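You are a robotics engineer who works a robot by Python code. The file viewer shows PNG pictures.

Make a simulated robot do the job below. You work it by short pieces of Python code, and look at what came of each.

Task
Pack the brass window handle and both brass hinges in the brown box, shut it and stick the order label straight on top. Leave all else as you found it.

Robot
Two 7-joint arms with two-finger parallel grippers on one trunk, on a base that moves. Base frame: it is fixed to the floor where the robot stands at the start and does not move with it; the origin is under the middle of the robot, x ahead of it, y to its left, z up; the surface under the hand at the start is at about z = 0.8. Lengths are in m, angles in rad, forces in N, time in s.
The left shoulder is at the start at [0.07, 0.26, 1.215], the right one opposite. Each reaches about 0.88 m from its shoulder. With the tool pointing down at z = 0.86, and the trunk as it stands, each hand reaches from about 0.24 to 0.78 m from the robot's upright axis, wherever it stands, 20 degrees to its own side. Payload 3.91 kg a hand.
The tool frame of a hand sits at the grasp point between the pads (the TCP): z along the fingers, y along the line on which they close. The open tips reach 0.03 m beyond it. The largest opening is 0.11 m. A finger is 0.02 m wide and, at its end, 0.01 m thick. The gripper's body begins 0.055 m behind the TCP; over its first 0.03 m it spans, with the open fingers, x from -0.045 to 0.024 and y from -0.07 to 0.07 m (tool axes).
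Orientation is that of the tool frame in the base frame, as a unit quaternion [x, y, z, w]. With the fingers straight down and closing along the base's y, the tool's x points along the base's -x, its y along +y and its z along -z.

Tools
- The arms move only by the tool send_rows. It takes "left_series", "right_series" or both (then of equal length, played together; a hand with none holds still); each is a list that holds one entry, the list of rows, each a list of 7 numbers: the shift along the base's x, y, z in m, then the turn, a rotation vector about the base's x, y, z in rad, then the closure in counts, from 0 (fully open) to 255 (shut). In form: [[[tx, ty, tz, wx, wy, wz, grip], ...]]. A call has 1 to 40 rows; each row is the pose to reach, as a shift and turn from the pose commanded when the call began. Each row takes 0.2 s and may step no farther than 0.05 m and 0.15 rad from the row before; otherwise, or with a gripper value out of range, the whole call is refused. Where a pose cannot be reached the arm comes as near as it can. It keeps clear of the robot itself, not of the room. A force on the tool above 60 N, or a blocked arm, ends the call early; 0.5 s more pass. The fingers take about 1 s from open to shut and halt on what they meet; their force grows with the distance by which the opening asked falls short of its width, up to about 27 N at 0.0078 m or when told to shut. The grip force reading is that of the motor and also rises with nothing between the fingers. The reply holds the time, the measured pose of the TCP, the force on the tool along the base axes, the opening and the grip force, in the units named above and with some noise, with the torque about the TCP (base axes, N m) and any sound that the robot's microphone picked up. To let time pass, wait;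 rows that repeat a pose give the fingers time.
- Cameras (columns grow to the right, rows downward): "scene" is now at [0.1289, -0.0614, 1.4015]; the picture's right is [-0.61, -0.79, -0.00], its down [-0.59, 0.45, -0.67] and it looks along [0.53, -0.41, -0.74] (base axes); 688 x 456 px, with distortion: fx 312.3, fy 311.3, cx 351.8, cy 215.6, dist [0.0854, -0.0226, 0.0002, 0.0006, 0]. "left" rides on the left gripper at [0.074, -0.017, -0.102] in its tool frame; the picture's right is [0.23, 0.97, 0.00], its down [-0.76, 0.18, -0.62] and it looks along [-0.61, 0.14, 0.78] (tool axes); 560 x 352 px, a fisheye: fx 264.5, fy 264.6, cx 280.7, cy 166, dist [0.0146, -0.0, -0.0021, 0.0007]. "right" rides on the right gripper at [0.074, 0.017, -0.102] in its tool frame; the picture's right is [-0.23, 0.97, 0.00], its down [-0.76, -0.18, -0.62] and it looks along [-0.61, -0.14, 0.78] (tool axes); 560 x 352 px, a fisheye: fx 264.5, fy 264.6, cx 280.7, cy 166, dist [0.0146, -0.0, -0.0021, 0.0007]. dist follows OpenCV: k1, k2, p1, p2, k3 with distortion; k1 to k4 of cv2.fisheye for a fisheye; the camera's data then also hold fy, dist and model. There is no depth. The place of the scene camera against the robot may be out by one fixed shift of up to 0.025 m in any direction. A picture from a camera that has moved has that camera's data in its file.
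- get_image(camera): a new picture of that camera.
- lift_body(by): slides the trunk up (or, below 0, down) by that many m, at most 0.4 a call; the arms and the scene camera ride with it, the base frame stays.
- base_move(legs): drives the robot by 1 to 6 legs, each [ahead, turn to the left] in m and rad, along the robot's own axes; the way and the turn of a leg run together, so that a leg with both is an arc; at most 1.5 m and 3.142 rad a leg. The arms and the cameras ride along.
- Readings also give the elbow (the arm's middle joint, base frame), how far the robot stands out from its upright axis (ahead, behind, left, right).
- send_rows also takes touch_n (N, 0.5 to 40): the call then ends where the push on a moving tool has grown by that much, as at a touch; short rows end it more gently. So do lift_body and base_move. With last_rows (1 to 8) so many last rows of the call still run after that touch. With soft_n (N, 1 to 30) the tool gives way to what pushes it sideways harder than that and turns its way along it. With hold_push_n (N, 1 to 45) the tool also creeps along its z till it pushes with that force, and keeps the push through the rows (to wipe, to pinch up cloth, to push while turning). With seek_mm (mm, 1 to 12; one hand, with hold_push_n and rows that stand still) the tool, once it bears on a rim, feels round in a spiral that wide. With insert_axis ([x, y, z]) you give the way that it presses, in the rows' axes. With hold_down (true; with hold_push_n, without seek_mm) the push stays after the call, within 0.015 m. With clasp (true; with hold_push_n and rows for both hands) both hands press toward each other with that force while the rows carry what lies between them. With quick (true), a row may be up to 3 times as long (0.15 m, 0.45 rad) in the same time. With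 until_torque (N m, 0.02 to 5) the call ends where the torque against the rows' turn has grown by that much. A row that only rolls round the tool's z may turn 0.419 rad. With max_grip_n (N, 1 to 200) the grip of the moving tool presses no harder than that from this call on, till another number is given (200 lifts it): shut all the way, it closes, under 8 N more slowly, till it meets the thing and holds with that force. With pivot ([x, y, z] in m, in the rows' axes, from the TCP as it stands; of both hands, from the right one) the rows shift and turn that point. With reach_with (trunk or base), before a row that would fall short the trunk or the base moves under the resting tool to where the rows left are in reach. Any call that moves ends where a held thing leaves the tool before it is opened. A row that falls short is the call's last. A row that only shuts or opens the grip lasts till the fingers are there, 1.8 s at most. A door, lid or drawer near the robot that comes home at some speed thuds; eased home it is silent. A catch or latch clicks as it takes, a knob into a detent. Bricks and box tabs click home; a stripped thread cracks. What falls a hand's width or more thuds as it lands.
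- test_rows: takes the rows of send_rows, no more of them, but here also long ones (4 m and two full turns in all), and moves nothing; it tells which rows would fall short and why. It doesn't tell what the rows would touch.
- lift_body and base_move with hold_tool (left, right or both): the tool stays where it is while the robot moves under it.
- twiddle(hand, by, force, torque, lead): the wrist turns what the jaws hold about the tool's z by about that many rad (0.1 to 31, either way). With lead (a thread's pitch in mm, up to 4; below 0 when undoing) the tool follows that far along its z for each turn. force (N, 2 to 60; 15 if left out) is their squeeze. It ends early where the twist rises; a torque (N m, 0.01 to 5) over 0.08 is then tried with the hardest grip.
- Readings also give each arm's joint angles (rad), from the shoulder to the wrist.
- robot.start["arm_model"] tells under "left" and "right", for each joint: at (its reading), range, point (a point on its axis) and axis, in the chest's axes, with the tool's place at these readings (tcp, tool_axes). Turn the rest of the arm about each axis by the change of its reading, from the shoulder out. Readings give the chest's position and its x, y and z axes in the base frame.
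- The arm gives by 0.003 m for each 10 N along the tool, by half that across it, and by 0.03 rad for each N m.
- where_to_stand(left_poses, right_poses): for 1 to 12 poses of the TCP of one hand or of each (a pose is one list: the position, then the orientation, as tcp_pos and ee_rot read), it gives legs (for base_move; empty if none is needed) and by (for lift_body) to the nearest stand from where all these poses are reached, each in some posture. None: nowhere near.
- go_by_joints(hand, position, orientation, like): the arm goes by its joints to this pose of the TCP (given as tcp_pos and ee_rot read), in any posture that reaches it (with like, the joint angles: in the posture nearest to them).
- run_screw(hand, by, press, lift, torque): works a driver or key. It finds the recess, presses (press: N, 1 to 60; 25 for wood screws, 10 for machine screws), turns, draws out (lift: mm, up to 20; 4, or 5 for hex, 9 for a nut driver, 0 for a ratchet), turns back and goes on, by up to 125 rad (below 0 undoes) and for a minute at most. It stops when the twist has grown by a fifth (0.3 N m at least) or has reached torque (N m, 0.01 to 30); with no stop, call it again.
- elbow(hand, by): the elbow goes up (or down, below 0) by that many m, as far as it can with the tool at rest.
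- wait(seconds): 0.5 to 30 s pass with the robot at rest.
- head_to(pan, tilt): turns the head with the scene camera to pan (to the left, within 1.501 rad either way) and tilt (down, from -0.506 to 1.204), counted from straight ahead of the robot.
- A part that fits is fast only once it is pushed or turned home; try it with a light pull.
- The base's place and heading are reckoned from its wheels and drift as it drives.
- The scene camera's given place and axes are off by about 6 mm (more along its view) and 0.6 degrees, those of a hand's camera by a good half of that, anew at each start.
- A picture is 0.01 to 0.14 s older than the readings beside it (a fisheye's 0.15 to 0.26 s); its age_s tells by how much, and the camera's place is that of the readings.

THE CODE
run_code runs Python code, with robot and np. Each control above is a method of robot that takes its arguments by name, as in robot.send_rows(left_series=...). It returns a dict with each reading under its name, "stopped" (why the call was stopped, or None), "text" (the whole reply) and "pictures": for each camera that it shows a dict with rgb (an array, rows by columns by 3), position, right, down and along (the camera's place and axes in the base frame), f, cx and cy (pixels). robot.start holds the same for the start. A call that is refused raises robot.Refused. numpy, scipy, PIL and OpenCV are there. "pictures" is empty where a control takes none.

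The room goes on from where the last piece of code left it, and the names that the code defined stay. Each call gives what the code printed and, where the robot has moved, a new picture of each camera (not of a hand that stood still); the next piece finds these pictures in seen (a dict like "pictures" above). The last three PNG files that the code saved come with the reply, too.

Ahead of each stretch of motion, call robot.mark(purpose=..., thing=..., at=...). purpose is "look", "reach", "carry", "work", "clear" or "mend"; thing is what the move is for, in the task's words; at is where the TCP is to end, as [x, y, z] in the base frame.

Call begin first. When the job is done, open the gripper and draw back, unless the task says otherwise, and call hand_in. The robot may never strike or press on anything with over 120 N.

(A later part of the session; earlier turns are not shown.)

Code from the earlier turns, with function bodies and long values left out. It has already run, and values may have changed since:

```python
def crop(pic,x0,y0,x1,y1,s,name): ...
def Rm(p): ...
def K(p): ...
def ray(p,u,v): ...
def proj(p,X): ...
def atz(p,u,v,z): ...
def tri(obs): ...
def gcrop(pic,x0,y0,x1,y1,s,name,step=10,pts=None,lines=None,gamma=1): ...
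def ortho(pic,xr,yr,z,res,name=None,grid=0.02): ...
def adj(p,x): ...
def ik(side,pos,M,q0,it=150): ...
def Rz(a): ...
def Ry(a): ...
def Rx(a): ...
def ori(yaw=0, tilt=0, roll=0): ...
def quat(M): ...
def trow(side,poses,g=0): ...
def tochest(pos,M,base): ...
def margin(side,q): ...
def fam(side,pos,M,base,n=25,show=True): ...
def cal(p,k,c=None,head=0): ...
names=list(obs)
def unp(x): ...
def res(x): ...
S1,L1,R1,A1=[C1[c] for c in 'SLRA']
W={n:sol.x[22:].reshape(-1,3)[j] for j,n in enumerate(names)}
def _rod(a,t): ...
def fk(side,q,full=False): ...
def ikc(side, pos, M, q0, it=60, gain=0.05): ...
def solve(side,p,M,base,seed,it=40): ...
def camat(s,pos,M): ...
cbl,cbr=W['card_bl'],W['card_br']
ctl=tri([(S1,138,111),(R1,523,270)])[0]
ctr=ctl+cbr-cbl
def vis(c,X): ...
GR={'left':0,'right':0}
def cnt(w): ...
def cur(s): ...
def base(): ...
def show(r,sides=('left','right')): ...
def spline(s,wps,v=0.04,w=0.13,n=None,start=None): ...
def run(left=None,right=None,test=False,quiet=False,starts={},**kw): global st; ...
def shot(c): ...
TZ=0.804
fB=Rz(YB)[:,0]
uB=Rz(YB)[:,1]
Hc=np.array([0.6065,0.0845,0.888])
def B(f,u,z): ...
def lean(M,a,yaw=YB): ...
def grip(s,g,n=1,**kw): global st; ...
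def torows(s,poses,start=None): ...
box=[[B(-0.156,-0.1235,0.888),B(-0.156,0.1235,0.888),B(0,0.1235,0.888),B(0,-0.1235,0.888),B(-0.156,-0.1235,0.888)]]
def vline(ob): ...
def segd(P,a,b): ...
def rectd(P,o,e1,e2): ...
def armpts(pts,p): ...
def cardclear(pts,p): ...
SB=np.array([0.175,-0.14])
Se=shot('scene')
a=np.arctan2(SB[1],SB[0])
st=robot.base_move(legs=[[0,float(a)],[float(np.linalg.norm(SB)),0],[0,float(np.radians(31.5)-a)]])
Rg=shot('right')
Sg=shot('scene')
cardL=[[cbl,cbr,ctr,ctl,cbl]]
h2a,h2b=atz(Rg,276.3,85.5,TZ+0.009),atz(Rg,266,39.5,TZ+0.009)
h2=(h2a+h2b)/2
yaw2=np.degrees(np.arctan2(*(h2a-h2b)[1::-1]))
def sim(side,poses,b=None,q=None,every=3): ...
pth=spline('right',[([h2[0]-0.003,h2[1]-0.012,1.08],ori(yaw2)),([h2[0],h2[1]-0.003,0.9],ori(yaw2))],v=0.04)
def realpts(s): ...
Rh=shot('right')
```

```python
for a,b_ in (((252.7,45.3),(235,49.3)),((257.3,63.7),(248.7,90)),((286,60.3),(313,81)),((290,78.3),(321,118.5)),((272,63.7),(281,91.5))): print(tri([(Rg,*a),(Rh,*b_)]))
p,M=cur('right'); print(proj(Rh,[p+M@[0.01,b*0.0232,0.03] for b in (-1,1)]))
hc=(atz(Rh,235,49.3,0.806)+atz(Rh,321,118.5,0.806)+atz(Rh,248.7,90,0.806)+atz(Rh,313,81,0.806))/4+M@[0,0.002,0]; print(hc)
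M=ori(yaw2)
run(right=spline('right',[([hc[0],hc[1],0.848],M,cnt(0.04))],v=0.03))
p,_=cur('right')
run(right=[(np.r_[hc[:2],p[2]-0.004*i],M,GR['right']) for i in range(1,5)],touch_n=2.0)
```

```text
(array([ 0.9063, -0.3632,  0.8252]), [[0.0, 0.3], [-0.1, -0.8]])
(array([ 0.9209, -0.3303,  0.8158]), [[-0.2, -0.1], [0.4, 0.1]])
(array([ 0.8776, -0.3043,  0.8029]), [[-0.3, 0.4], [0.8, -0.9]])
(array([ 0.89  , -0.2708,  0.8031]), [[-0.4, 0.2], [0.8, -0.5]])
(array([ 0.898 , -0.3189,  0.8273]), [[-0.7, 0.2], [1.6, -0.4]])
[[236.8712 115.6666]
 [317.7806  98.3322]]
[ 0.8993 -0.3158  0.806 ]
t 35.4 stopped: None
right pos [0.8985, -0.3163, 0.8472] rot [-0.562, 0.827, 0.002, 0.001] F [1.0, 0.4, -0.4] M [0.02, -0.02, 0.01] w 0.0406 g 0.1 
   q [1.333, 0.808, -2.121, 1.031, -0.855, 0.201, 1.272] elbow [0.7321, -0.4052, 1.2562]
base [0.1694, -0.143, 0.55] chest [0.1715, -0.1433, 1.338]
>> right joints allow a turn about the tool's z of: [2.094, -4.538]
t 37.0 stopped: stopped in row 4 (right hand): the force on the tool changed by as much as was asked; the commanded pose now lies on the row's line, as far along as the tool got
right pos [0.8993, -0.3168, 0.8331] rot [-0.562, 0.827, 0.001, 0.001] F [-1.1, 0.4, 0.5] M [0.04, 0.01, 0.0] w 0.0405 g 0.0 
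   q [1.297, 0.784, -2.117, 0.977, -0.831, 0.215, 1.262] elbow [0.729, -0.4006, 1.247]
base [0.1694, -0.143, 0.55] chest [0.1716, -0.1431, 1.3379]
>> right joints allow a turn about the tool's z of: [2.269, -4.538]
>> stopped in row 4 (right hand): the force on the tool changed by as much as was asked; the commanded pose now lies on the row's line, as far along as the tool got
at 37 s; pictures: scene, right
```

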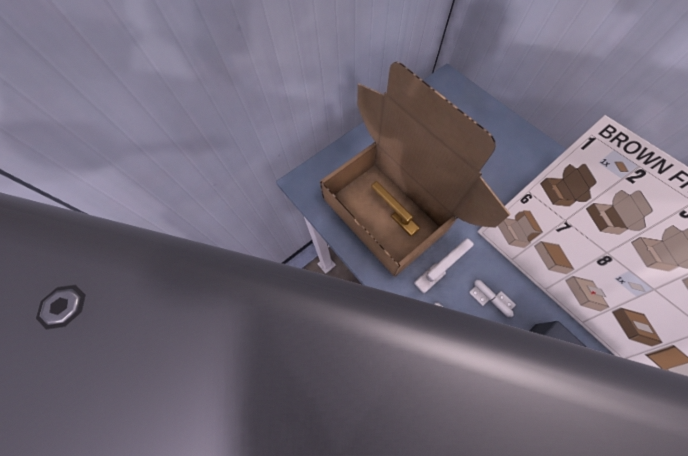

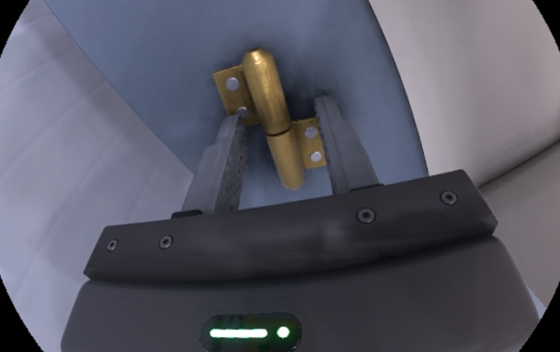

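```python
st=robot.send_rows(right_series=[[[0,0,0.001,0,0,0,255]]*6]); GR['right']=255; show(st,['right'])
p,M=cur('right')
tgt=B(-0.1,0.048,0.93)
pr=spline('right',[(p+[0,0,0.12],M),([0.885,-0.32,1.1],M),([0.8,-0.3,1.15],ori(74)),([0.62,-0.23,1.11],ori(82)),([0.5,-0.11,1.02],ori(86)),(B(-0.108,-0.01,0.96),ori(86)),(tgt,ori(86))],v=0.045)
sim('right',pr,every=2); run(right=pr,test=True)
```

```text
t 38.3 stopped: None
right pos [0.9002, -0.3143, 0.8343] rot [-0.561, 0.827, 0.001, -0.005] F [0.0, -0.2, -0.2] M [0.0, -0.04, -0.01] w 0.0156 g 27.1 
   q [1.299, 0.777, -2.121, 0.97, -0.843, 0.22, 1.262] elbow [0.7302, -0.3939, 1.2452]
base [0.1694, -0.143, 0.55] chest [0.1717, -0.1432, 1.3379]
>> left_mean force: [0.08, -0.02, 0.05]
>> right_mean force: [-0.39, 0.28, 0.25]
>> right joints allow a turn about the tool's z of: [2.269, -4.538]
0 [ 0.9   -0.314  0.859] e 0.000 m 0.48 [ 1.35  0.81 -2.08  1.03 -0.91  0.19  1.25] elb [ 0.73 -0.41  1.26] wr [ 0.9  -0.31  1.05] card 0.065
2 [ 0.9   -0.314  0.941] e 0.000 m 0.38 [ 1.53  0.91 -2.05  1.22 -1.08  0.15  1.28] elb [ 0.73 -0.44  1.31] wr [ 0.9  -0.31  1.13] card 0.071
4 [ 0.897 -0.317  1.029] e 0.000 m 0.23 [ 1.76  0.97 -2.1   1.36 -1.23  0.19  1.32] elb [ 0.72 -0.46  1.37] wr [ 0.9  -0.32  1.22] card 0.083
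6 [ 0.884 -0.32   1.103] e 0.000 m 0.15 [ 2.01  0.98 -2.23  1.48 -1.32  0.27  1.37] elb [ 0.71 -0.47  1.42] wr [ 0.89 -0.32  1.29] card 0.122
8 [ 0.812 -0.303  1.149] e 0.000 m 0.12 [ 2.24  1.03 -2.3   1.85 -1.35  0.27  1.57] elb [ 0.68 -0.5   1.45] wr [ 0.81 -0.3   1.34] card 0.135
10 [ 0.735 -0.28   1.143] e 0.000 m 0.16 [ 2.28  1.04 -2.29  2.18 -1.31  0.23  1.83] elb [ 0.68 -0.51  1.46] wr [ 0.74 -0.28  1.33] card 0.134
12 [ 0.657 -0.25   1.123] e 0.000 m 0.05 [ 2.21  0.94 -2.24  2.46 -1.21  0.13  2.14] elb [ 0.7  -0.47  1.47] wr [ 0.66 -0.25  1.31] card 0.155
13 [ 0.623 -0.232  1.111] e 0.007 m 0.00 [ 2.33  0.7  -2.57  2.51 -0.87  0.03  2.23] elb [ 0.69 -0.4   1.53] wr [ 0.63 -0.23  1.3 ] card 0.168
14 [ 0.591 -0.212  1.097] e 0.021 m 0.00 [ 2.26  0.55 -2.57  2.51 -0.77 -0.01  2.32] elb [ 0.7  -0.34  1.53] wr [ 0.61 -0.2   1.28] card 0.180
15 [ 0.557 -0.188  1.077] e 0.029 m 0.00 [ 2.17  0.35 -2.57  2.51 -0.66 -0.09  2.44] elb [ 0.69 -0.26  1.52] wr [ 0.59 -0.17  1.26] card 0.197
16 [ 0.526 -0.162  1.054] e 0.027 m 0.00 [ 2.1   0.14 -2.57  2.51 -0.57 -0.2   2.59] elb [ 0.68 -0.18  1.51] wr [ 0.55 -0.14  1.24] card 0.215
17 [ 0.506 -0.133  1.033] e 0.013 m 0.00 [ 2.06 -0.04 -2.57  2.51 -0.51 -0.31  2.71] elb [ 0.65 -0.12  1.49] wr [ 0.51 -0.12  1.22] card 0.230
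18 [ 0.5   -0.103  1.017] e 0.000 m 0.03 [ 1.93 -0.   -2.38  2.48 -0.74 -0.32  2.8 ] elb [ 0.66 -0.12  1.45] wr [ 0.5  -0.1   1.21] card 0.233
20 [ 0.499 -0.027  0.992] e 0.000 m 0.27 [ 1.78 -0.02 -2.19  2.22 -0.93 -0.18  2.73] elb [ 0.67 -0.11  1.4 ] wr [ 0.5  -0.03  1.18] card 0.231
22 [0.498 0.057 0.969] e 0.000 m 0.29 [ 1.67 -0.11 -2.1   1.89 -1.03 -0.07  2.58] elb [ 0.65 -0.07  1.36] wr [0.5  0.06 1.16] card 0.251
24 [0.506 0.124 0.939] e 0.000 m 0.19 [ 1.55 -0.21 -2.07  1.55 -1.07 -0.    2.38] elb [ 0.62 -0.05  1.32] wr [0.51 0.12 1.13] card 0.245
25 [0.51  0.139 0.93 ] e 0.000 m 0.16 [ 1.52 -0.24 -2.06  1.44 -1.09  0.01  2.32] elb [ 0.61 -0.04  1.3 ] wr [0.51 0.14 1.12] card 0.240
26 rows: right hand would fall short: row 14, 15, 16, 17, 18, 19, 20 (row 14: joint 4 at its end (1 is at the shoulder); short by 0.025 m and 0.017 rad; another posture of the arm reaches the last pose; with reach_with the robot looks for a place from which the rows are in reach)
at 38 s; pictures: scene, right
```

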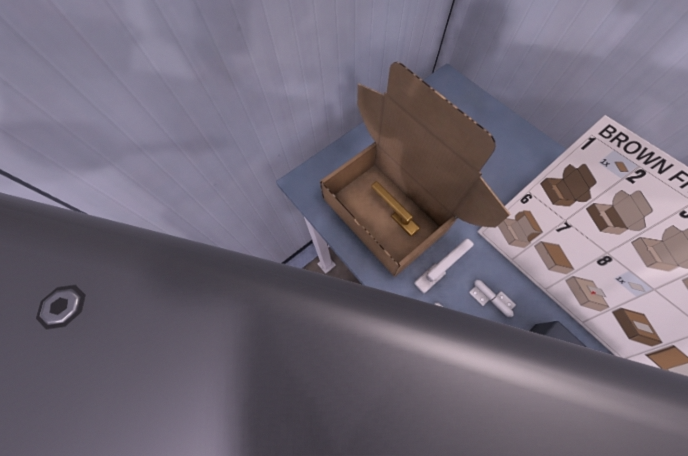

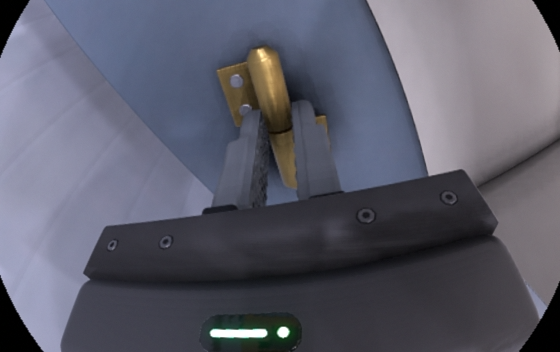

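```python
gcrop(Sg,300,50,530,290,5,'a.png',10,gamma=0.7)
gcrop(Rg,440,70,560,290,5,'b.png',10,gamma=0.7)
def toB(X): d=np.array(X)-Hc; return np.array([d@fB,d@uB,d[2]])
Sg2=dict(Sg); Sg2['position']=Sg['position']+[-0.006,-0.003,0]
print(toB(atz(Sg2,456.5,216.5,0.888)),toB(atz(Sg2,374.5,141,0.888)),toB(atz(Sg2,319,180.5,0.888)),toB(atz(Sg2,399,266,0.888)))
for n,ob in dict(lidtr=[(Sg2,481,173),(A1,458.5,14)],wing=[(Sg2,509,214),(Se,499,48),(L1,177,183)],wingc=[(Sg2,495,226),(L1,187.5,155),(S1,204,217)]).items():
    X,e=tri(ob); print(n,toB(X),e)
```

```text
[ 0.0008 -0.1216  0.    ] [-0.0017  0.1245  0.    ] [-0.1608  0.1232  0.    ] [-0.1578 -0.1228  0.    ]
lidtr [-0.0024 -0.112   0.156 ] [[0.1, 0.2], [-0.2, -0.1]]
wing [ 0.0004 -0.1836  0.1195] [[0.1, -0.1], [-0.6, 0.1], [-0.7, -0.2]]
wingc [-0.0002 -0.1842  0.0675] [[0.3, 0.5], [0.5, 0.0], [-0.3, -0.2]]
at 38 s; pictures: a.png, b.png
```

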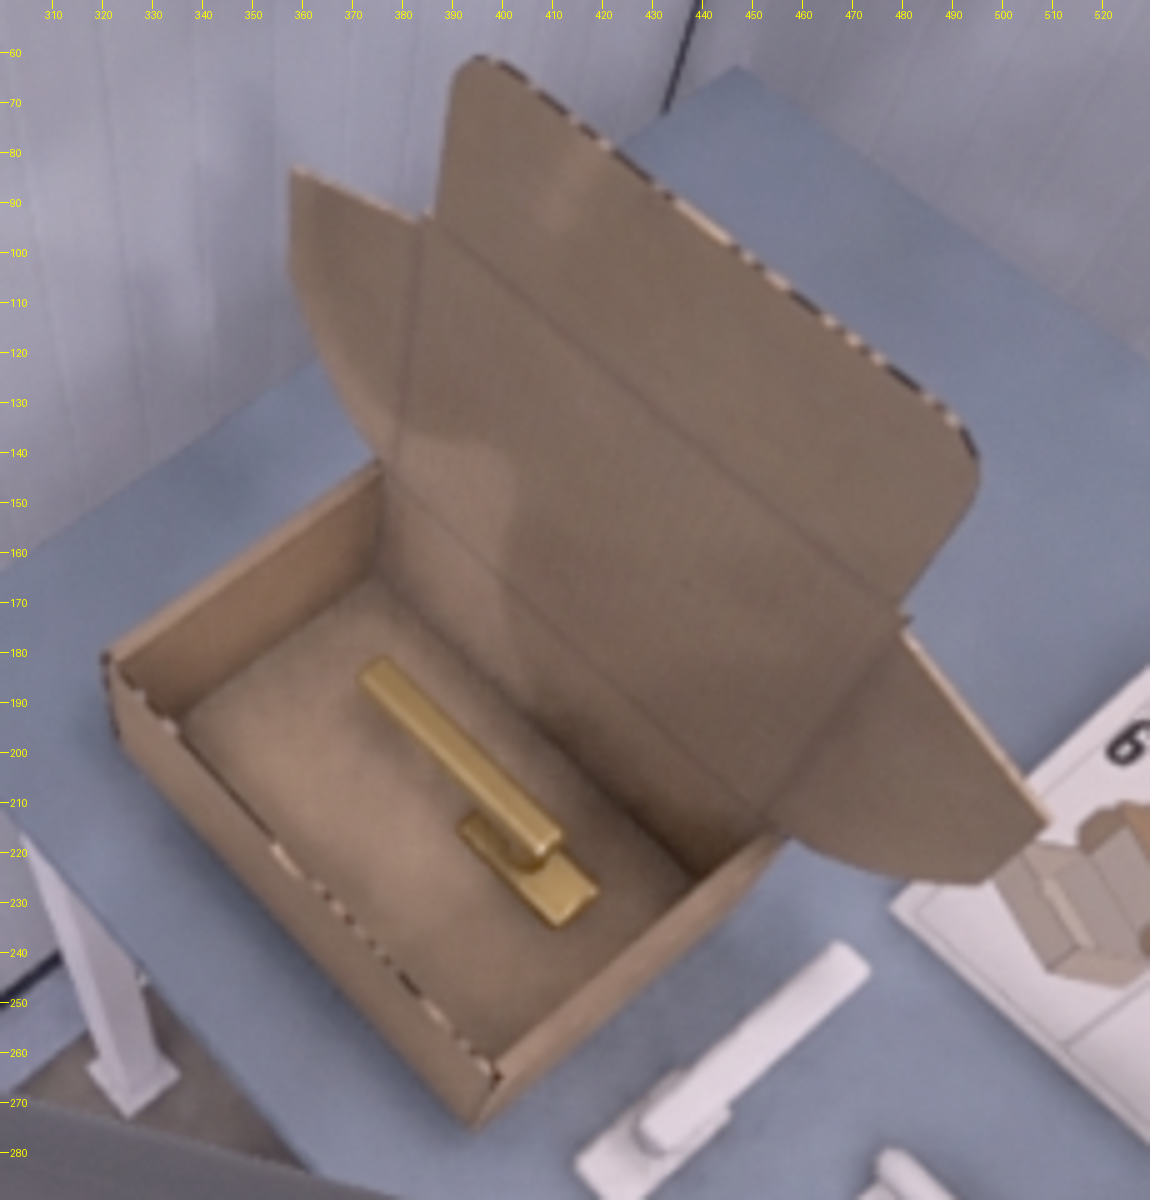

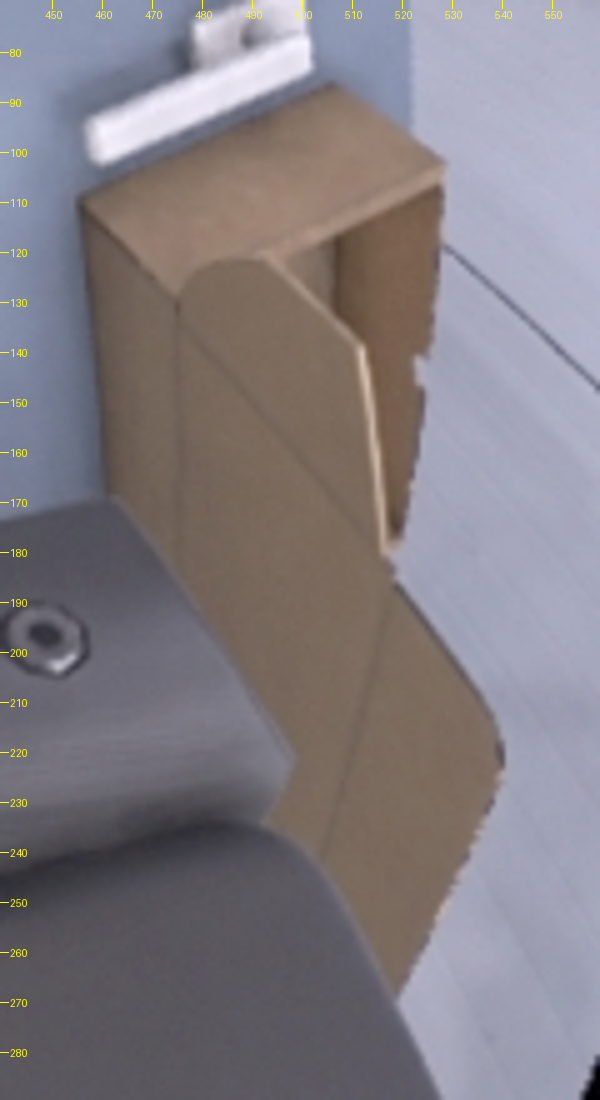

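```python
def atf(p,u_,v_,f=0):
    d=ray(p,u_,v_);o=p['position']; return o+d*((Hc+f*fB-o)@fB)/(d@fB)
for n,uv in dict(flaptop=(445,99),flapR=(495,146),flapL=(390,66),flapRb=(479,171),flapLb=(386,93),wingL=(358,83),wingLc=(357,101),creaseL=(381,110),creaseR=(466,192),wR0=(456,217),wR1=(470,222.5),wR2=(482,225.7),wRt=(480,175.5)).items(): print(n,toB(atf(Sg2,*uv)))
print('handle',toB(atz(Sg2,374,183.5,0.84)),toB(atz(Sg2,410,219,0.84)),toB(atz(Sg2,411,235,0.808)),toB(atz(Sg2,391,215,0.808)))
def lidclear(pts,p):
    Ps,rs=armpts(pts,p); return min((rectd(Ps,B(0,-0.11,0.888),0.22*uB,np.array([0,0,0.228]))-rs).min(),(rectd(Ps,B(0,-0.184,0.9),0.368*uB,np.array([0,0,0.115]))-rs).min())
b=base()
for hh in (31.5,42):
 for cz in (1.338,1.42):
  for uu in (-0.047,0.047):
   for ln in (0,8,15):
    M=lean(ori(86),ln); p=B(-0.105,uu,0.808)-0.03*M[:,2]
    q,e,m,pts=solve('right',p,M,(b[0],b[1],hh,cz),[1.5,-0.2,-2.06,1.44,-1.09,0,2.3],25)
    print(hh,cz,uu,ln,'e %.3f m %.2f lid %.3f'%(e,m,lidclear(pts,p)),q.round(2))
```

```text
flaptop [ 0.     -0.0069  0.2268]
flapR [-0.     -0.1051  0.2159]
flapL [-0.      0.1085  0.2078]
flapRb [ 0.     -0.1069  0.1536]
flapLb [-0.      0.1097  0.1506]
wingL [-0.      0.1871  0.1173]
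wingLc [-0.      0.1892  0.0684]
creaseL [-0.      0.1171  0.1022]
creaseR [ 0.     -0.1092  0.0874]
wR0 [-0.     -0.1215 -0.0013]
wR1 [-0.     -0.1486  0.0197]
wR2 [ 0.     -0.168   0.0402]
wRt [ 0.     -0.1122  0.1468]
handle [-0.0549  0.061  -0.048 ] [-0.0537 -0.0564 -0.048 ] [-0.0657 -0.0795 -0.08  ] [-0.0666 -0.0146 -0.08  ]
31.5 1.338 -0.047 0 e 0.000 m 0.35 lid -0.008 [ 1.27 -0.05 -2.08  1.61 -1.09 -0.32  2.29]
31.5 1.338 -0.047 8 e 0.000 m 0.26 lid 0.008 [ 1.27 -0.15 -2.12  1.62 -1.19 -0.41  2.43]
31.5 1.338 -0.047 15 e 0.000 m 0.16 lid 0.021 [ 1.26 -0.24 -2.17  1.6  -1.28 -0.47  2.55]
31.5 1.338 0.047 0 e 0.000 m 0.16 lid 0.011 [ 1.24 -0.25 -2.02  1.18 -1.12 -0.16  2.08]
31.5 1.338 0.047 8 e 0.000 m 0.10 lid 0.025 [ 1.22 -0.31 -2.02  1.18 -1.21 -0.3   2.15]
31.5 1.338 0.047 15 e 0.000 m 0.04 lid 0.029 [ 1.19 -0.36 -2.03  1.14 -1.3  -0.41  2.21]
31.5 1.42 -0.047 0 e 0.000 m 0.35 lid -0.001 [ 1.06 -0.05 -2.06  1.34 -1.02 -0.39  2.02]
31.5 1.42 -0.047 8 e 0.000 m 0.29 lid 0.014 [ 1.04 -0.11 -2.07  1.33 -1.11 -0.54  2.12]
31.5 1.42 -0.047 15 e 0.000 m 0.23 lid 0.026 [ 1.   -0.17 -2.08  1.3  -1.21 -0.66  2.21]
31.5 1.42 0.047 0 e 0.000 m 0.11 lid 0.030 [ 1.02 -0.3  -2.    0.83 -1.04 -0.22  1.79]
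31.5 1.42 0.047 8 e 0.000 m 0.07 lid 0.047 [ 0.98 -0.33 -1.95  0.82 -1.1  -0.43  1.81]
31.5 1.42 0.047 15 e 0.000 m 0.04 lid 0.059 [ 0.92 -0.36 -1.89  0.78 -1.15 -0.63  1.8 ]
42 1.338 -0.047 0 e 0.000 m 0.39 lid -0.016 [ 1.28  0.12 -2.1   1.79 -1.07 -0.4   2.44]
42 1.338 -0.047 8 e 0.000 m 0.28 lid 0.002 [ 1.28  0.01 -2.15  1.78 -1.18 -0.47  2.62]
42 1.338 -0.047 15 e 0.000 m 0.19 lid 0.017 [ 1.28 -0.11 -2.21  1.76 -1.28 -0.5   2.77]
42 1.338 0.047 0 e 0.000 m 0.36 lid 0.001 [ 1.29 -0.04 -2.05  1.43 -1.07 -0.21  2.28]
42 1.338 0.047 8 e 0.000 m 0.28 lid 0.019 [ 1.29 -0.13 -2.09  1.42 -1.16 -0.31  2.39]
42 1.338 0.047 15 e 0.000 m 0.19 lid 0.032 [ 1.27 -0.21 -2.12  1.39 -1.25 -0.37  2.48]
42 1.42 -0.047 0 e 0.000 m 0.49 lid -0.010 [ 1.07  0.13 -2.07  1.52 -0.98 -0.46  2.18]
42 1.42 -0.047 8 e 0.000 m 0.37 lid 0.005 [ 1.06  0.04 -2.1   1.51 -1.1  -0.58  2.32]
42 1.42 -0.047 15 e 0.000 m 0.25 lid 0.017 [ 1.04 -0.04 -2.13  1.47 -1.21 -0.66  2.45]
42 1.42 0.047 0 e 0.000 m 0.33 lid 0.013 [ 1.09 -0.07 -2.04  1.13 -0.99 -0.27  2.04]
42 1.42 0.047 8 e 0.000 m 0.27 lid 0.030 [ 1.06 -0.13 -2.04  1.11 -1.08 -0.41  2.11]
42 1.42 0.047 15 e 0.000 m 0.21 lid 0.043 [ 1.03 -0.2  -2.04  1.06 -1.17 -0.53  2.17]
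at 38 s; pictures: none, as the robot has not moved
```

```python
for l1 in (5,9,12):
  for l2 in (0,6,12):
    M=lean(ori(86,l2),l1); p=B(-0.103,0.047,0.808)-0.03*M[:,2]
    q,e,m,pts=solve('right',p,M,b,[1.5,-0.2,-2.06,1.44,-1.09,0,2.3],25)
    cs=[toB(p+M@[x,y,-0.055]) for x in (-0.045,0.024) for y in (-0.07,0.07)]
    print(l1,l2,'e %.3f m %.2f lid %.3f'%(e,m,lidclear(pts,p)),q.round(2),'lowest corner',min(cs,key=lambda c:c[2]).round(3))
def sim(side,poses,b=None,q=None,every=3):
    b=b or base(); q=np.array(q if q is not None else st[side+'_joint angles'])
    for i,(p,M,g) in enumerate(poses):
        q,e,m,pts=solve(side,p,M,b,q,10)
        if i%every==0 or i==len(poses)-1 or e>1e-3: print(i,p.round(3),'e %.3f m %.2f'%(e,m),q.round(2),'elb',pts[3].round(2),'card %.3f lid %.3f'%(cardclear(pts,p),lidclear(pts,p)))
    return q
p,M=cur('right'); Mh=lean(ori(86,3),7)
pr=spline('right',[(p+[0,0,0.12],M),([0.885,-0.315,1.1],M),([0.81,-0.26,1.155],ori(74)),([0.66,-0.15,1.165],ori(80)),([0.55,-0.07,1.16],ori(86)),(B(-0.115,-0.06,1.09),ori(86)),(B(-0.112,0.02,0.97),Mh),(B(-0.108,0.044,0.9),Mh)],v=0.045)
sim('right',pr,every=2); run(right=pr,test=True)
```

```text
5 0 e 0.000 m 0.12 lid 0.020 [ 1.23 -0.28 -2.02  1.18 -1.17 -0.24  2.12] lowest corner [-0.18   0.092 -0.001]
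5 6 e 0.000 m 0.20 lid 0.006 [ 1.23 -0.2  -2.    1.32 -1.1  -0.37  2.14] lowest corner [-0.18   0.014 -0.004]
5 12 e 0.000 m 0.28 lid -0.008 [ 1.21 -0.13 -1.99  1.43 -1.02 -0.5   2.13] lowest corner [-0.18   0.006 -0.008]
9 0 e 0.000 m 0.09 lid 0.026 [ 1.22 -0.31 -2.03  1.17 -1.22 -0.31  2.16] lowest corner [-0.185  0.092 -0.007]
9 6 e 0.000 m 0.17 lid 0.011 [ 1.21 -0.23 -2.01  1.31 -1.15 -0.44  2.18] lowest corner [-0.185  0.014 -0.01 ]
9 12 e 0.000 m 0.24 lid -0.004 [ 1.2  -0.16 -1.99  1.43 -1.08 -0.56  2.17] lowest corner [-0.184  0.006 -0.014]
12 0 e 0.000 m 0.07 lid 0.028 [ 1.21 -0.34 -2.03  1.16 -1.26 -0.36  2.19] lowest corner [-0.189  0.092 -0.011]
12 6 e 0.000 m 0.14 lid 0.014 [ 1.2  -0.26 -2.01  1.3  -1.19 -0.49  2.21] lowest corner [-0.189  0.014 -0.014]
12 12 e 0.000 m 0.21 lid -0.000 [ 1.18 -0.19 -2.    1.42 -1.12 -0.62  2.2 ] lowest corner [-0.188  0.006 -0.018]
0 [ 0.9   -0.314  0.859] e 0.000 m 0.48 [ 1.35  0.81 -2.08  1.03 -0.91  0.19  1.25] elb [ 0.73 -0.41  1.26] card 0.065 lid 0.325
2 [ 0.9   -0.314  0.94 ] e 0.000 m 0.38 [ 1.52  0.91 -2.05  1.22 -1.08  0.15  1.28] elb [ 0.73 -0.44  1.31] card 0.071 lid 0.331
4 [ 0.897 -0.315  1.027] e 0.000 m 0.23 [ 1.75  0.96 -2.1   1.35 -1.23  0.19  1.32] elb [ 0.72 -0.46  1.37] card 0.082 lid 0.342
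6 [ 0.884 -0.315  1.102] e 0.000 m 0.15 [ 2.    0.97 -2.22  1.47 -1.31  0.27  1.38] elb [ 0.71 -0.47  1.42] card 0.121 lid 0.361
8 [ 0.829 -0.275  1.149] e 0.000 m 0.15 [ 2.18  0.95 -2.28  1.76 -1.32  0.3   1.58] elb [ 0.7  -0.47  1.46] card 0.138 lid 0.318
10 [ 0.765 -0.227  1.16 ] e 0.000 m 0.21 [ 2.23  0.88 -2.26  2.02 -1.26  0.3   1.84] elb [ 0.7  -0.45  1.48] card 0.145 lid 0.251
12 [ 0.698 -0.178  1.164] e 0.000 m 0.28 [ 2.23  0.75 -2.19  2.22 -1.18  0.29  2.12] elb [ 0.7  -0.41  1.5 ] card 0.169 lid 0.187
14 [ 0.63  -0.13   1.165] e 0.000 m 0.16 [ 2.21  0.57 -2.11  2.35 -1.09  0.27  2.4 ] elb [ 0.7  -0.34  1.52] card 0.208 lid 0.136
16 [ 0.563 -0.083  1.161] e 0.000 m 0.11 [ 2.2   0.35 -2.03  2.41 -0.99  0.24  2.63] elb [ 0.68 -0.26  1.54] card 0.257 lid 0.111
18 [ 0.513 -0.024  1.139] e 0.000 m 0.19 [ 2.14  0.11 -1.99  2.32 -0.95  0.2   2.77] elb [ 0.65 -0.17  1.53] card 0.293 lid 0.101
20 [0.488 0.035 1.087] e 0.000 m 0.24 [ 1.99 -0.07 -1.99  2.13 -0.98  0.13  2.77] elb [ 0.64 -0.1   1.48] card 0.306 lid 0.088
22 [0.492 0.084 1.023] e 0.000 m 0.21 [ 1.81 -0.19 -2.04  1.9  -1.06  0.    2.67] elb [ 0.62 -0.06  1.41] card 0.298 lid 0.076
24 [0.498 0.121 0.949] e 0.000 m 0.14 [ 1.59 -0.27 -2.08  1.64 -1.12 -0.13  2.52] elb [ 0.61 -0.03  1.33] card 0.266 lid 0.078
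26 [0.502 0.136 0.9  ] e 0.000 m 0.13 [ 1.43 -0.27 -2.07  1.45 -1.14 -0.2   2.37] elb [ 0.6  -0.03  1.27] card 0.228 lid 0.069
27 rows: every row is in reach
at 38 s; pictures: scene
```

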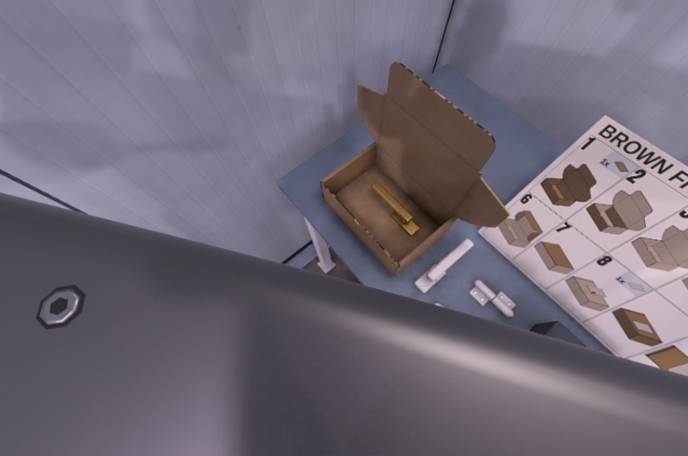

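```python
p,M=cur('right'); Mh=lean(ori(86),1.5)
pr=spline('right',[(p+[0,0,0.12],M),([0.885,-0.315,1.1],M),([0.81,-0.26,1.16],ori(74)),([0.66,-0.15,1.17],ori(80)),([0.55,-0.07,1.165],ori(86)),(B(-0.115,-0.06,1.09),ori(86)),(B(-0.11,0.02,0.97),Mh),(B(-0.106,0.045,0.89),Mh)],v=0.045)
robot.mark(purpose="carry",thing="brass hinge",at=B(-0.104,0.047,0.838).tolist())
run(right=pr)
print('lid clear',lidclear(realpts('right'),cur('right')[0]))
Ri=shot('right'); Si=shot('scene')
box=[[B(-0.158,-0.1235,0.888),B(-0.158,0.1235,0.888),B(0,0.1235,0.888),B(0,-0.1235,0.888),B(-0.158,-0.1235,0.888)]]
floor=[[B(-0.155,-0.112,0.806),B(-0.155,0.112,0.806),B(-0.002,0.112,0.806),B(-0.002,-0.112,0.806),B(-0.155,-0.112,0.806)]]
foot=[[B(-0.104+a,0.047+c,0.806) for a,c in ((-0.028,-0.045),(0.028,-0.045),(0.028,0.045),(-0.028,0.045),(-0.028,-0.045))]]
gcrop(Ri,60,0,560,260,2.6,'a.png',20,lines=box+floor+foot,gamma=0.7)
```

```text
t 44.2 stopped: None
right pos [0.502, 0.1351, 0.8907] rot [-0.682, 0.731, -0.01, 0.012] F [0.7, 0.7, -1.0] M [0.0, 0.01, 0.02] w 0.0156 g 26.4 
   q [1.401, -0.253, -2.054, 1.379, -1.127, -0.106, 2.274] elbow [0.6055, -0.0426, 1.2617]
base [0.1694, -0.143, 0.55] chest [0.172, -0.143, 1.3375]
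>> right joints allow a turn about the tool's z of: [0.873, -5.411]
lid clear 0.05424241399577087
at 44 s; pictures: scene, right, a.png
```

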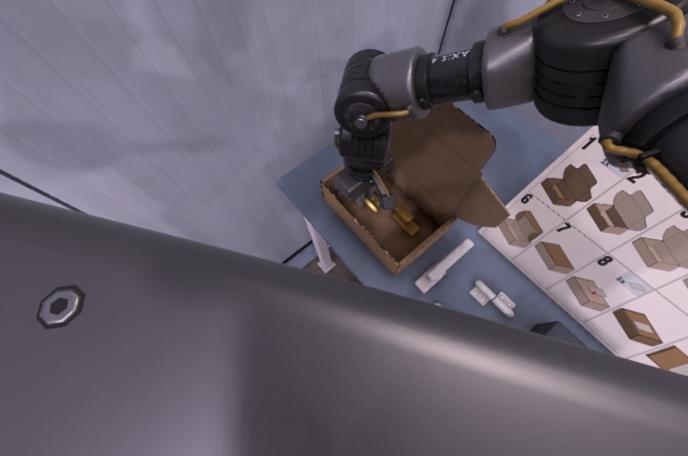

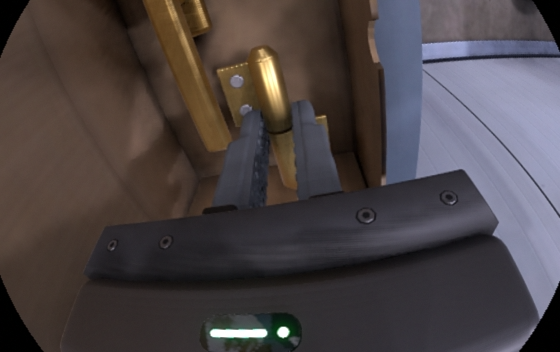

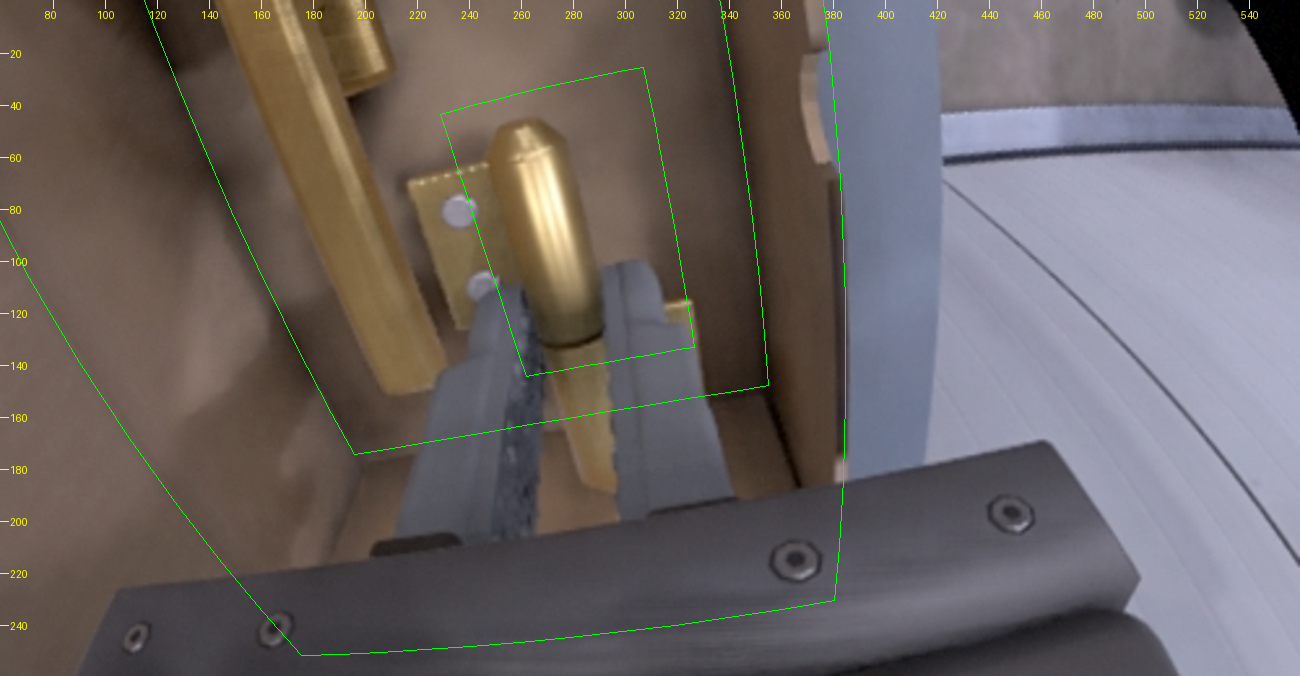

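```python
run(right=spline('right',[(B(-0.102,0.048,0.847),Mh)],v=0.025))
p,_=cur('right')
if not st['stopped']:
    run(right=[(B(-0.102,0.048,p[2]-0.0035*i),Mh,255) for i in range(1,5)],touch_n=1.8)
print('lid clear',lidclear(realpts('right'),cur('right')[0]))
```

```text
t 45.1 stopped: None
right pos [0.5096, 0.14, 0.8454] rot [-0.682, 0.731, -0.011, 0.01] F [-0.4, -1.5, -1.2] M [0.02, 0.0, -0.02] w 0.0156 g 27.1 
   q [1.279, -0.262, -2.058, 1.204, -1.108, -0.148, 2.126] elbow [0.5935, -0.0449, 1.2268]
base [0.1694, -0.143, 0.55] chest [0.1728, -0.1431, 1.3399]
>> right joints allow a turn about the tool's z of: [1.047, -5.411]
t 46.5 stopped: stopped in row 4 (right hand): the force on the tool changed by as much as was asked; the commanded pose now lies on the row's line, as far along as the tool got
right pos [0.5082, 0.1382, 0.8379] rot [-0.682, 0.731, -0.011, 0.01] F [-0.2, 0.3, -1.6] M [0.01, 0.06, 0.03] w 0.0156 g 27.3 
   q [1.248, -0.258, -2.035, 1.183, -1.122, -0.178, 2.1] elbow [0.59, -0.0493, 1.2079]
base [0.1694, -0.143, 0.55] chest [0.1737, -0.1423, 1.3382]
>> right joints allow a turn about the tool's z of: [1.222, -5.411]
>> stopped in row 4 (right hand): the force on the tool changed by as much as was asked; the commanded pose now lies on the row's line, as far along as the tool got
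lid clear 0.013637628247273423
at 46 s; pictures: scene, right
```

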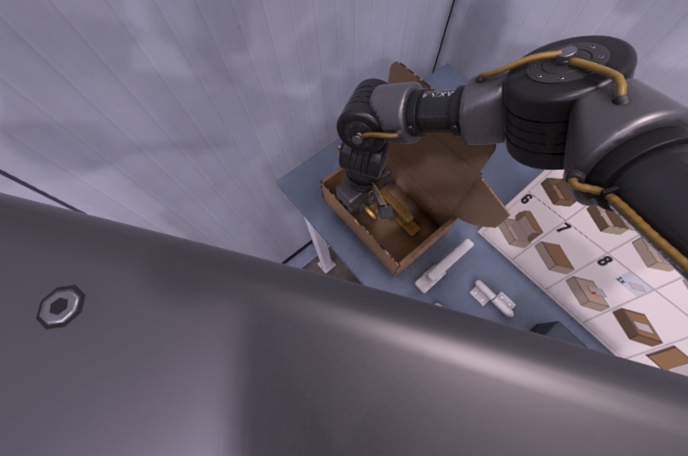

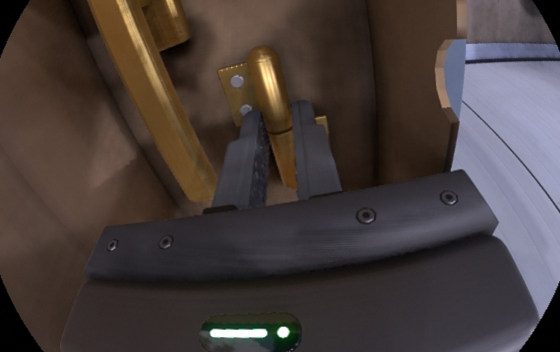

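```python
h1=np.array([0.874,-0.614,0.81])
GR['right']=cnt(0.028)
pr=spline('right',[(B(-0.106,0.045,0.9),Mh),(B(-0.112,0.015,1.0),ori(86),cnt(0.03)),(B(-0.115,-0.06,1.1),ori(86)),([0.56,-0.08,1.155],ori(86)),([0.7,-0.26,1.16],ori(86)),([0.82,-0.5,1.14],ori(86)),([0.868,-0.615,1.04],ori(86)),([h1[0],h1[1]-0.003,0.905],ori(86),cnt(0.042))],v=0.046)
sim('right',pr,every=3); run(right=pr,test=True)
robot.mark(purpose="clear",thing="brass hinge",at=B(-0.106,0.045,0.9).tolist())
grip('right',cnt(0.028))
```

```text
0 [0.507 0.138 0.863] e 0.000 m 0.16 [ 1.29 -0.24 -1.99  1.27 -1.17 -0.18  2.15] elb [ 0.6  -0.05  1.23] card 0.193 lid 0.026
3 [0.497 0.114 0.983] e 0.000 m 0.23 [ 1.6  -0.18 -1.94  1.67 -1.2  -0.01  2.46] elb [ 0.63 -0.05  1.34] card 0.254 lid 0.065
6 [0.488 0.046 1.088] e 0.000 m 0.27 [ 1.9  -0.06 -1.89  2.08 -1.12  0.13  2.74] elb [ 0.65 -0.1   1.45] card 0.310 lid 0.089
9 [ 0.534 -0.047  1.148] e 0.000 m 0.15 [ 2.12  0.22 -1.94  2.37 -1.03  0.21  2.72] elb [ 0.68 -0.2   1.52] card 0.276 lid 0.099
12 [ 0.61  -0.144  1.158] e 0.000 m 0.06 [ 2.23  0.57 -2.12  2.45 -1.05  0.22  2.41] elb [ 0.7  -0.34  1.53] card 0.217 lid 0.136
15 [ 0.688 -0.241  1.16 ] e 0.000 m 0.16 [ 2.31  0.93 -2.25  2.35 -1.23  0.26  1.94] elb [ 0.69 -0.47  1.49] card 0.168 lid 0.227
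18 [ 0.75  -0.35   1.157] e 0.000 m 0.01 [ 2.45  1.21 -2.39  2.13 -1.45  0.25  1.43] elb [ 0.65 -0.56  1.44] card 0.144 lid 0.334
20 [ 0.787 -0.426  1.15 ] e 0.017 m 0.00 [ 2.55  1.29 -2.57  1.88 -1.47  0.22  1.1 ] elb [ 0.63 -0.59  1.42] card 0.131 lid 0.375
21 [ 0.803 -0.463  1.146] e 0.028 m 0.00 [ 2.51  1.32 -2.57  1.72 -1.47  0.2   0.93] elb [ 0.63 -0.59  1.41] card 0.127 lid 0.375
22 [ 0.819 -0.497  1.14 ] e 0.033 m 0.00 [ 2.48  1.34 -2.57  1.56 -1.47  0.19  0.76] elb [ 0.63 -0.59  1.4 ] card 0.126 lid 0.375
23 [ 0.834 -0.533  1.128] e 0.028 m 0.00 [ 2.45  1.36 -2.57  1.4  -1.47  0.19  0.58] elb [ 0.63 -0.6   1.39] card 0.123 lid 0.375
24 [ 0.849 -0.572  1.103] e 0.011 m 0.00 [ 2.42  1.4  -2.57  1.26 -1.47  0.17  0.42] elb [ 0.62 -0.6   1.38] card 0.120 lid 0.375
27 [ 0.871 -0.616  1.004] e 0.000 m 0.26 [ 1.78  1.38 -2.22  1.   -1.21  0.27  0.28] elb [ 0.64 -0.59  1.34] card 0.103 lid 0.375
30 [ 0.874 -0.617  0.905] e 0.000 m 0.48 [ 1.3   1.26 -2.09  0.84 -0.9   0.41  0.37] elb [ 0.67 -0.56  1.29] card 0.098 lid 0.374
31 rows: right hand would fall short: row 21, 22, 23, 24, 25, 26, 27, 28 (row 21: joint 3, 5 at its end (1 is at the shoulder); short by 0.038 m and 0.0 rad; another posture of the arm reaches the last pose; with reach_with the robot looks for a place from which the rows are in reach)
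t 47.0 stopped: None
right pos [0.5082, 0.1382, 0.8379] rot [-0.682, 0.731, -0.011, 0.01] F [0.2, 0.2, -0.7] M [0.02, 0.0, -0.01] w 0.0282 g 0.0 
   q [1.248, -0.258, -2.035, 1.182, -1.122, -0.178, 2.098] elbow [0.59, -0.0493, 1.2079]
base [0.1694, -0.143, 0.55] chest [0.1735, -0.1425, 1.3382]
>> left_mean force: [0.04, -0.05, 0.3]
>> right_mean force: [-0.34, -0.18, -0.26]
>> right joints allow a turn about the tool's z of: [1.222, -5.411]
at 47 s; pictures: scene, right
```

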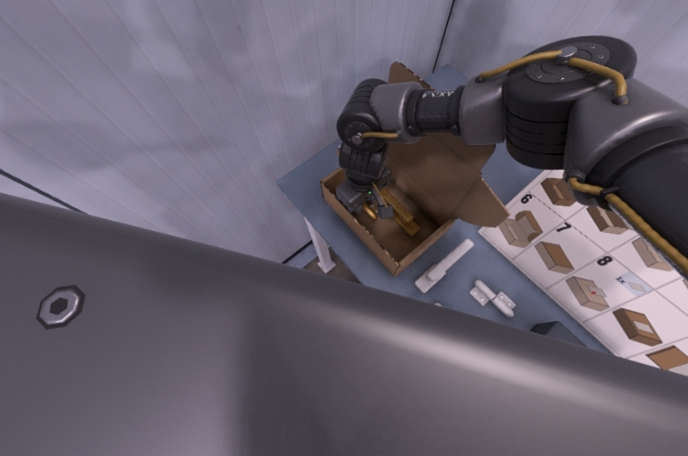

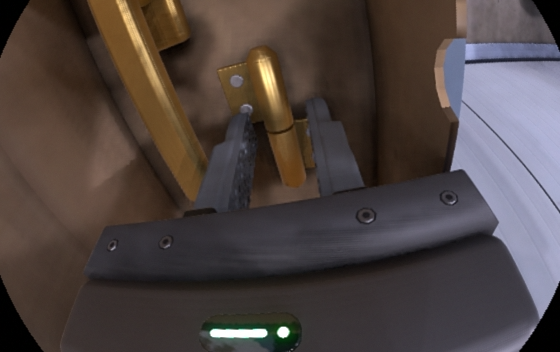

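```python
def handclear(p,M,fn):
    G=np.array([[x,y,z] for x in (-0.045,0.024) for y in (-0.07,0,0.07) for z in (-0.055,-0.1)]+[[x,y,0.03] for x in (-0.01,0.01) for y in (-0.035,0.035)]+[[0.1,y,-0.1] for y in (-0.035,0.035)])
    return fn(G@M.T+p).min()
cardd=lambda P:rectd(P,cbl,cbr-cbl,ctl-cbl)
pr=spline('right',[(B(-0.106,0.045,0.9),Mh),(B(-0.112,0.015,1.0),ori(86),cnt(0.03)),(B(-0.115,-0.06,1.1),ori(86)),([0.56,-0.08,1.15],ori(86)),([0.66,-0.23,1.12],ori(86)),([0.675,-0.45,1.03],ori(86)),([0.73,-0.6,0.99],ori(86)),([0.84,-0.625,0.96],ori(86)),([h1[0],h1[1]-0.003,0.905],ori(86),cnt(0.042))],v=0.046)
sim('right',pr,every=3); print(min(handclear(p,M,cardd) for p,M,g in pr))
tr=robot.test_rows(right_series=[torows('right',pr)]); print(tr['text'])
if 'every row' in tr['text']:
    robot.mark(purpose="reach",thing="brass hinge",at=[0.874,-0.614,0.835])
    run(right=pr)
    Rj=shot('right'); gcrop(Rj,180,0,400,160,6,'a.png',10,pts=[h1])
```

```text
0 [0.507 0.138 0.863] e 0.000 m 0.16 [ 1.29 -0.24 -1.99  1.27 -1.17 -0.18  2.15] elb [ 0.6  -0.05  1.23] card 0.194 lid 0.027
3 [0.497 0.114 0.985] e 0.000 m 0.23 [ 1.6  -0.17 -1.94  1.67 -1.2  -0.01  2.46] elb [ 0.63 -0.06  1.34] card 0.255 lid 0.065
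6 [0.488 0.044 1.091] e 0.000 m 0.26 [ 1.91 -0.05 -1.89  2.09 -1.12  0.13  2.74] elb [ 0.65 -0.1   1.45] card 0.310 lid 0.090
9 [ 0.539 -0.052  1.146] e 0.000 m 0.14 [ 2.12  0.24 -1.96  2.37 -1.03  0.2   2.71] elb [ 0.68 -0.21  1.52] card 0.270 lid 0.096
12 [ 0.619 -0.153  1.14 ] e 0.000 m 0.07 [ 2.18  0.6  -2.15  2.45 -1.07  0.17  2.36] elb [ 0.71 -0.35  1.51] card 0.198 lid 0.131
15 [ 0.663 -0.259  1.111] e 0.000 m 0.06 [ 2.19  0.98 -2.26  2.45 -1.21  0.09  2.  ] elb [ 0.7  -0.48  1.46] card 0.141 lid 0.213
18 [ 0.669 -0.375  1.06 ] e 0.000 m 0.05 [ 2.15  1.42 -2.28  2.41 -1.41 -0.05  1.58] elb [ 0.63 -0.6   1.37] card 0.096 lid 0.273
21 [ 0.683 -0.496  1.018] e 0.000 m 0.06 [ 1.66  1.75 -1.86  2.14 -1.41 -0.12  1.  ] elb [ 0.53 -0.67  1.33] card 0.055 lid 0.373
24 [ 0.733 -0.602  0.989] e 0.000 m 0.28 [ 1.34  1.77 -1.73  1.7  -1.18 -0.    0.54] elb [ 0.53 -0.67  1.34] card 0.053 lid 0.375
27 [ 0.848 -0.625  0.953] e 0.000 m 0.33 [ 1.26  1.43 -1.74  1.03 -1.14  0.2   0.27] elb [ 0.63 -0.6   1.31] card 0.090 lid 0.375
29 [ 0.874 -0.617  0.905] e 0.000 m 0.46 [ 1.16  1.26 -1.82  0.78 -1.01  0.34  0.26] elb [ 0.66 -0.56  1.27] card 0.099 lid 0.374
0.002151351300993552
right hand would fall short: row 21, 22, 23, 24, 25, 26, 27, 28 (row 21: joint 3, 5 at its end (1 is at the shoulder); short by 0.041 m and 0.0 rad; another posture of the arm reaches the last pose; with reach_with the robot looks for a place from which the rows are in reach)
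at 47 s; pictures: scene
```

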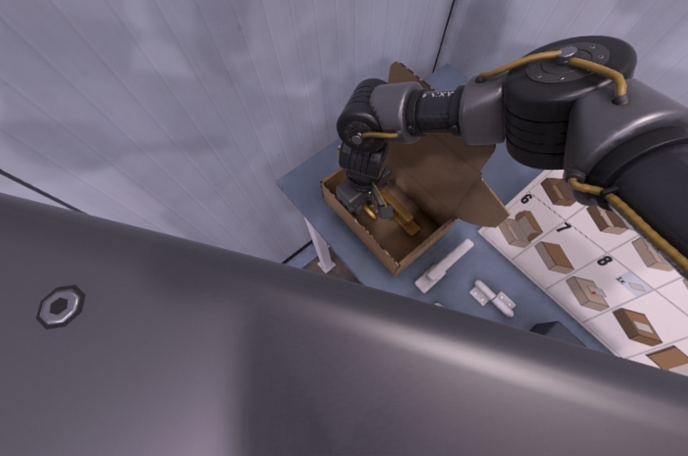

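```python
pr=spline('right',[(B(-0.106,0.045,0.9),Mh),(B(-0.112,0.015,1.0),ori(86),cnt(0.03)),(B(-0.115,-0.06,1.1),ori(86)),([0.56,-0.08,1.155],ori(86)),([0.7,-0.2,1.16],ori(86)),([0.83,-0.34,1.135],ori(86)),([0.885,-0.48,1.03],ori(86)),([0.878,-0.59,0.94],ori(86)),([h1[0],h1[1]-0.003,0.9],ori(86),cnt(0.042))],v=0.046)
sim('right',pr,every=3); hcl=min(handclear(p,M,cardd) for p,M,g in pr); print(hcl)
tr=robot.test_rows(right_series=[torows('right',pr)]); print(tr['text'])
if 'every row' in tr['text'] and hcl>0.02:
    robot.mark(purpose="reach",thing="brass hinge",at=[0.874,-0.614,0.835])
    run(right=pr)
    Rj=shot('right'); gcrop(Rj,180,0,400,160,6,'a.png',10,pts=[h1])
```

```text
0 [0.506 0.138 0.864] e 0.000 m 0.16 [ 1.29 -0.24 -1.99  1.27 -1.17 -0.18  2.15] elb [ 0.6  -0.05  1.23] card 0.194 lid 0.027
3 [0.497 0.112 0.988] e 0.000 m 0.23 [ 1.61 -0.17 -1.94  1.68 -1.19 -0.01  2.47] elb [ 0.63 -0.06  1.34] card 0.257 lid 0.065
6 [0.488 0.04  1.094] e 0.000 m 0.25 [ 1.92 -0.04 -1.89  2.11 -1.11  0.14  2.75] elb [ 0.65 -0.1   1.46] card 0.311 lid 0.092
9 [ 0.543 -0.06   1.151] e 0.000 m 0.12 [ 2.14  0.26 -1.96  2.39 -1.02  0.22  2.7 ] elb [ 0.68 -0.22  1.53] card 0.269 lid 0.101
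12 [ 0.634 -0.146  1.159] e 0.000 m 0.13 [ 2.22  0.61 -2.14  2.38 -1.08  0.25  2.3 ] elb [ 0.7  -0.35  1.52] card 0.201 lid 0.142
15 [ 0.733 -0.231  1.158] e 0.000 m 0.23 [ 2.27  0.9  -2.27  2.16 -1.24  0.28  1.78] elb [ 0.69 -0.46  1.49] card 0.150 lid 0.236
18 [ 0.821 -0.325  1.139] e 0.000 m 0.12 [ 2.25  1.07 -2.34  1.82 -1.34  0.26  1.28] elb [ 0.68 -0.51  1.45] card 0.127 lid 0.343
21 [ 0.872 -0.422  1.081] e 0.000 m 0.14 [ 2.08  1.2  -2.31  1.5  -1.32  0.2   0.87] elb [ 0.68 -0.54  1.4 ] card 0.101 lid 0.375
24 [ 0.884 -0.522  0.999] e 0.000 m 0.29 [ 1.77  1.3  -2.2   1.21 -1.18  0.2   0.56] elb [ 0.66 -0.57  1.35] card 0.073 lid 0.375
27 [ 0.876 -0.607  0.917] e 0.000 m 0.45 [ 1.37  1.27 -2.11  0.9  -0.93  0.38  0.39] elb [ 0.66 -0.56  1.3 ] card 0.094 lid 0.375
28 [ 0.874 -0.617  0.9  ] e 0.000 m 0.49 [ 1.28  1.25 -2.08  0.83 -0.88  0.42  0.38] elb [ 0.67 -0.56  1.28] card 0.096 lid 0.374
0.04041850756032603
every row is in reach
t 53.4 stopped: None
right pos [0.8723, -0.6171, 0.8976] rot [-0.682, 0.732, 0.004, -0.003] F [-1.1, -0.4, -0.1] M [0.03, 0.01, 0.0] w 0.0414 g 0.0 
   q [1.33, 1.236, -2.192, 0.84, -0.833, 0.463, 0.426] elbow [0.6677, -0.5577, 1.2875]
base [0.1694, -0.143, 0.55] chest [0.1726, -0.1424, 1.3399]
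>> right joints allow a turn about the tool's z of: [3.316, -3.491]
at 53 s; pictures: scene, right, a.png
```

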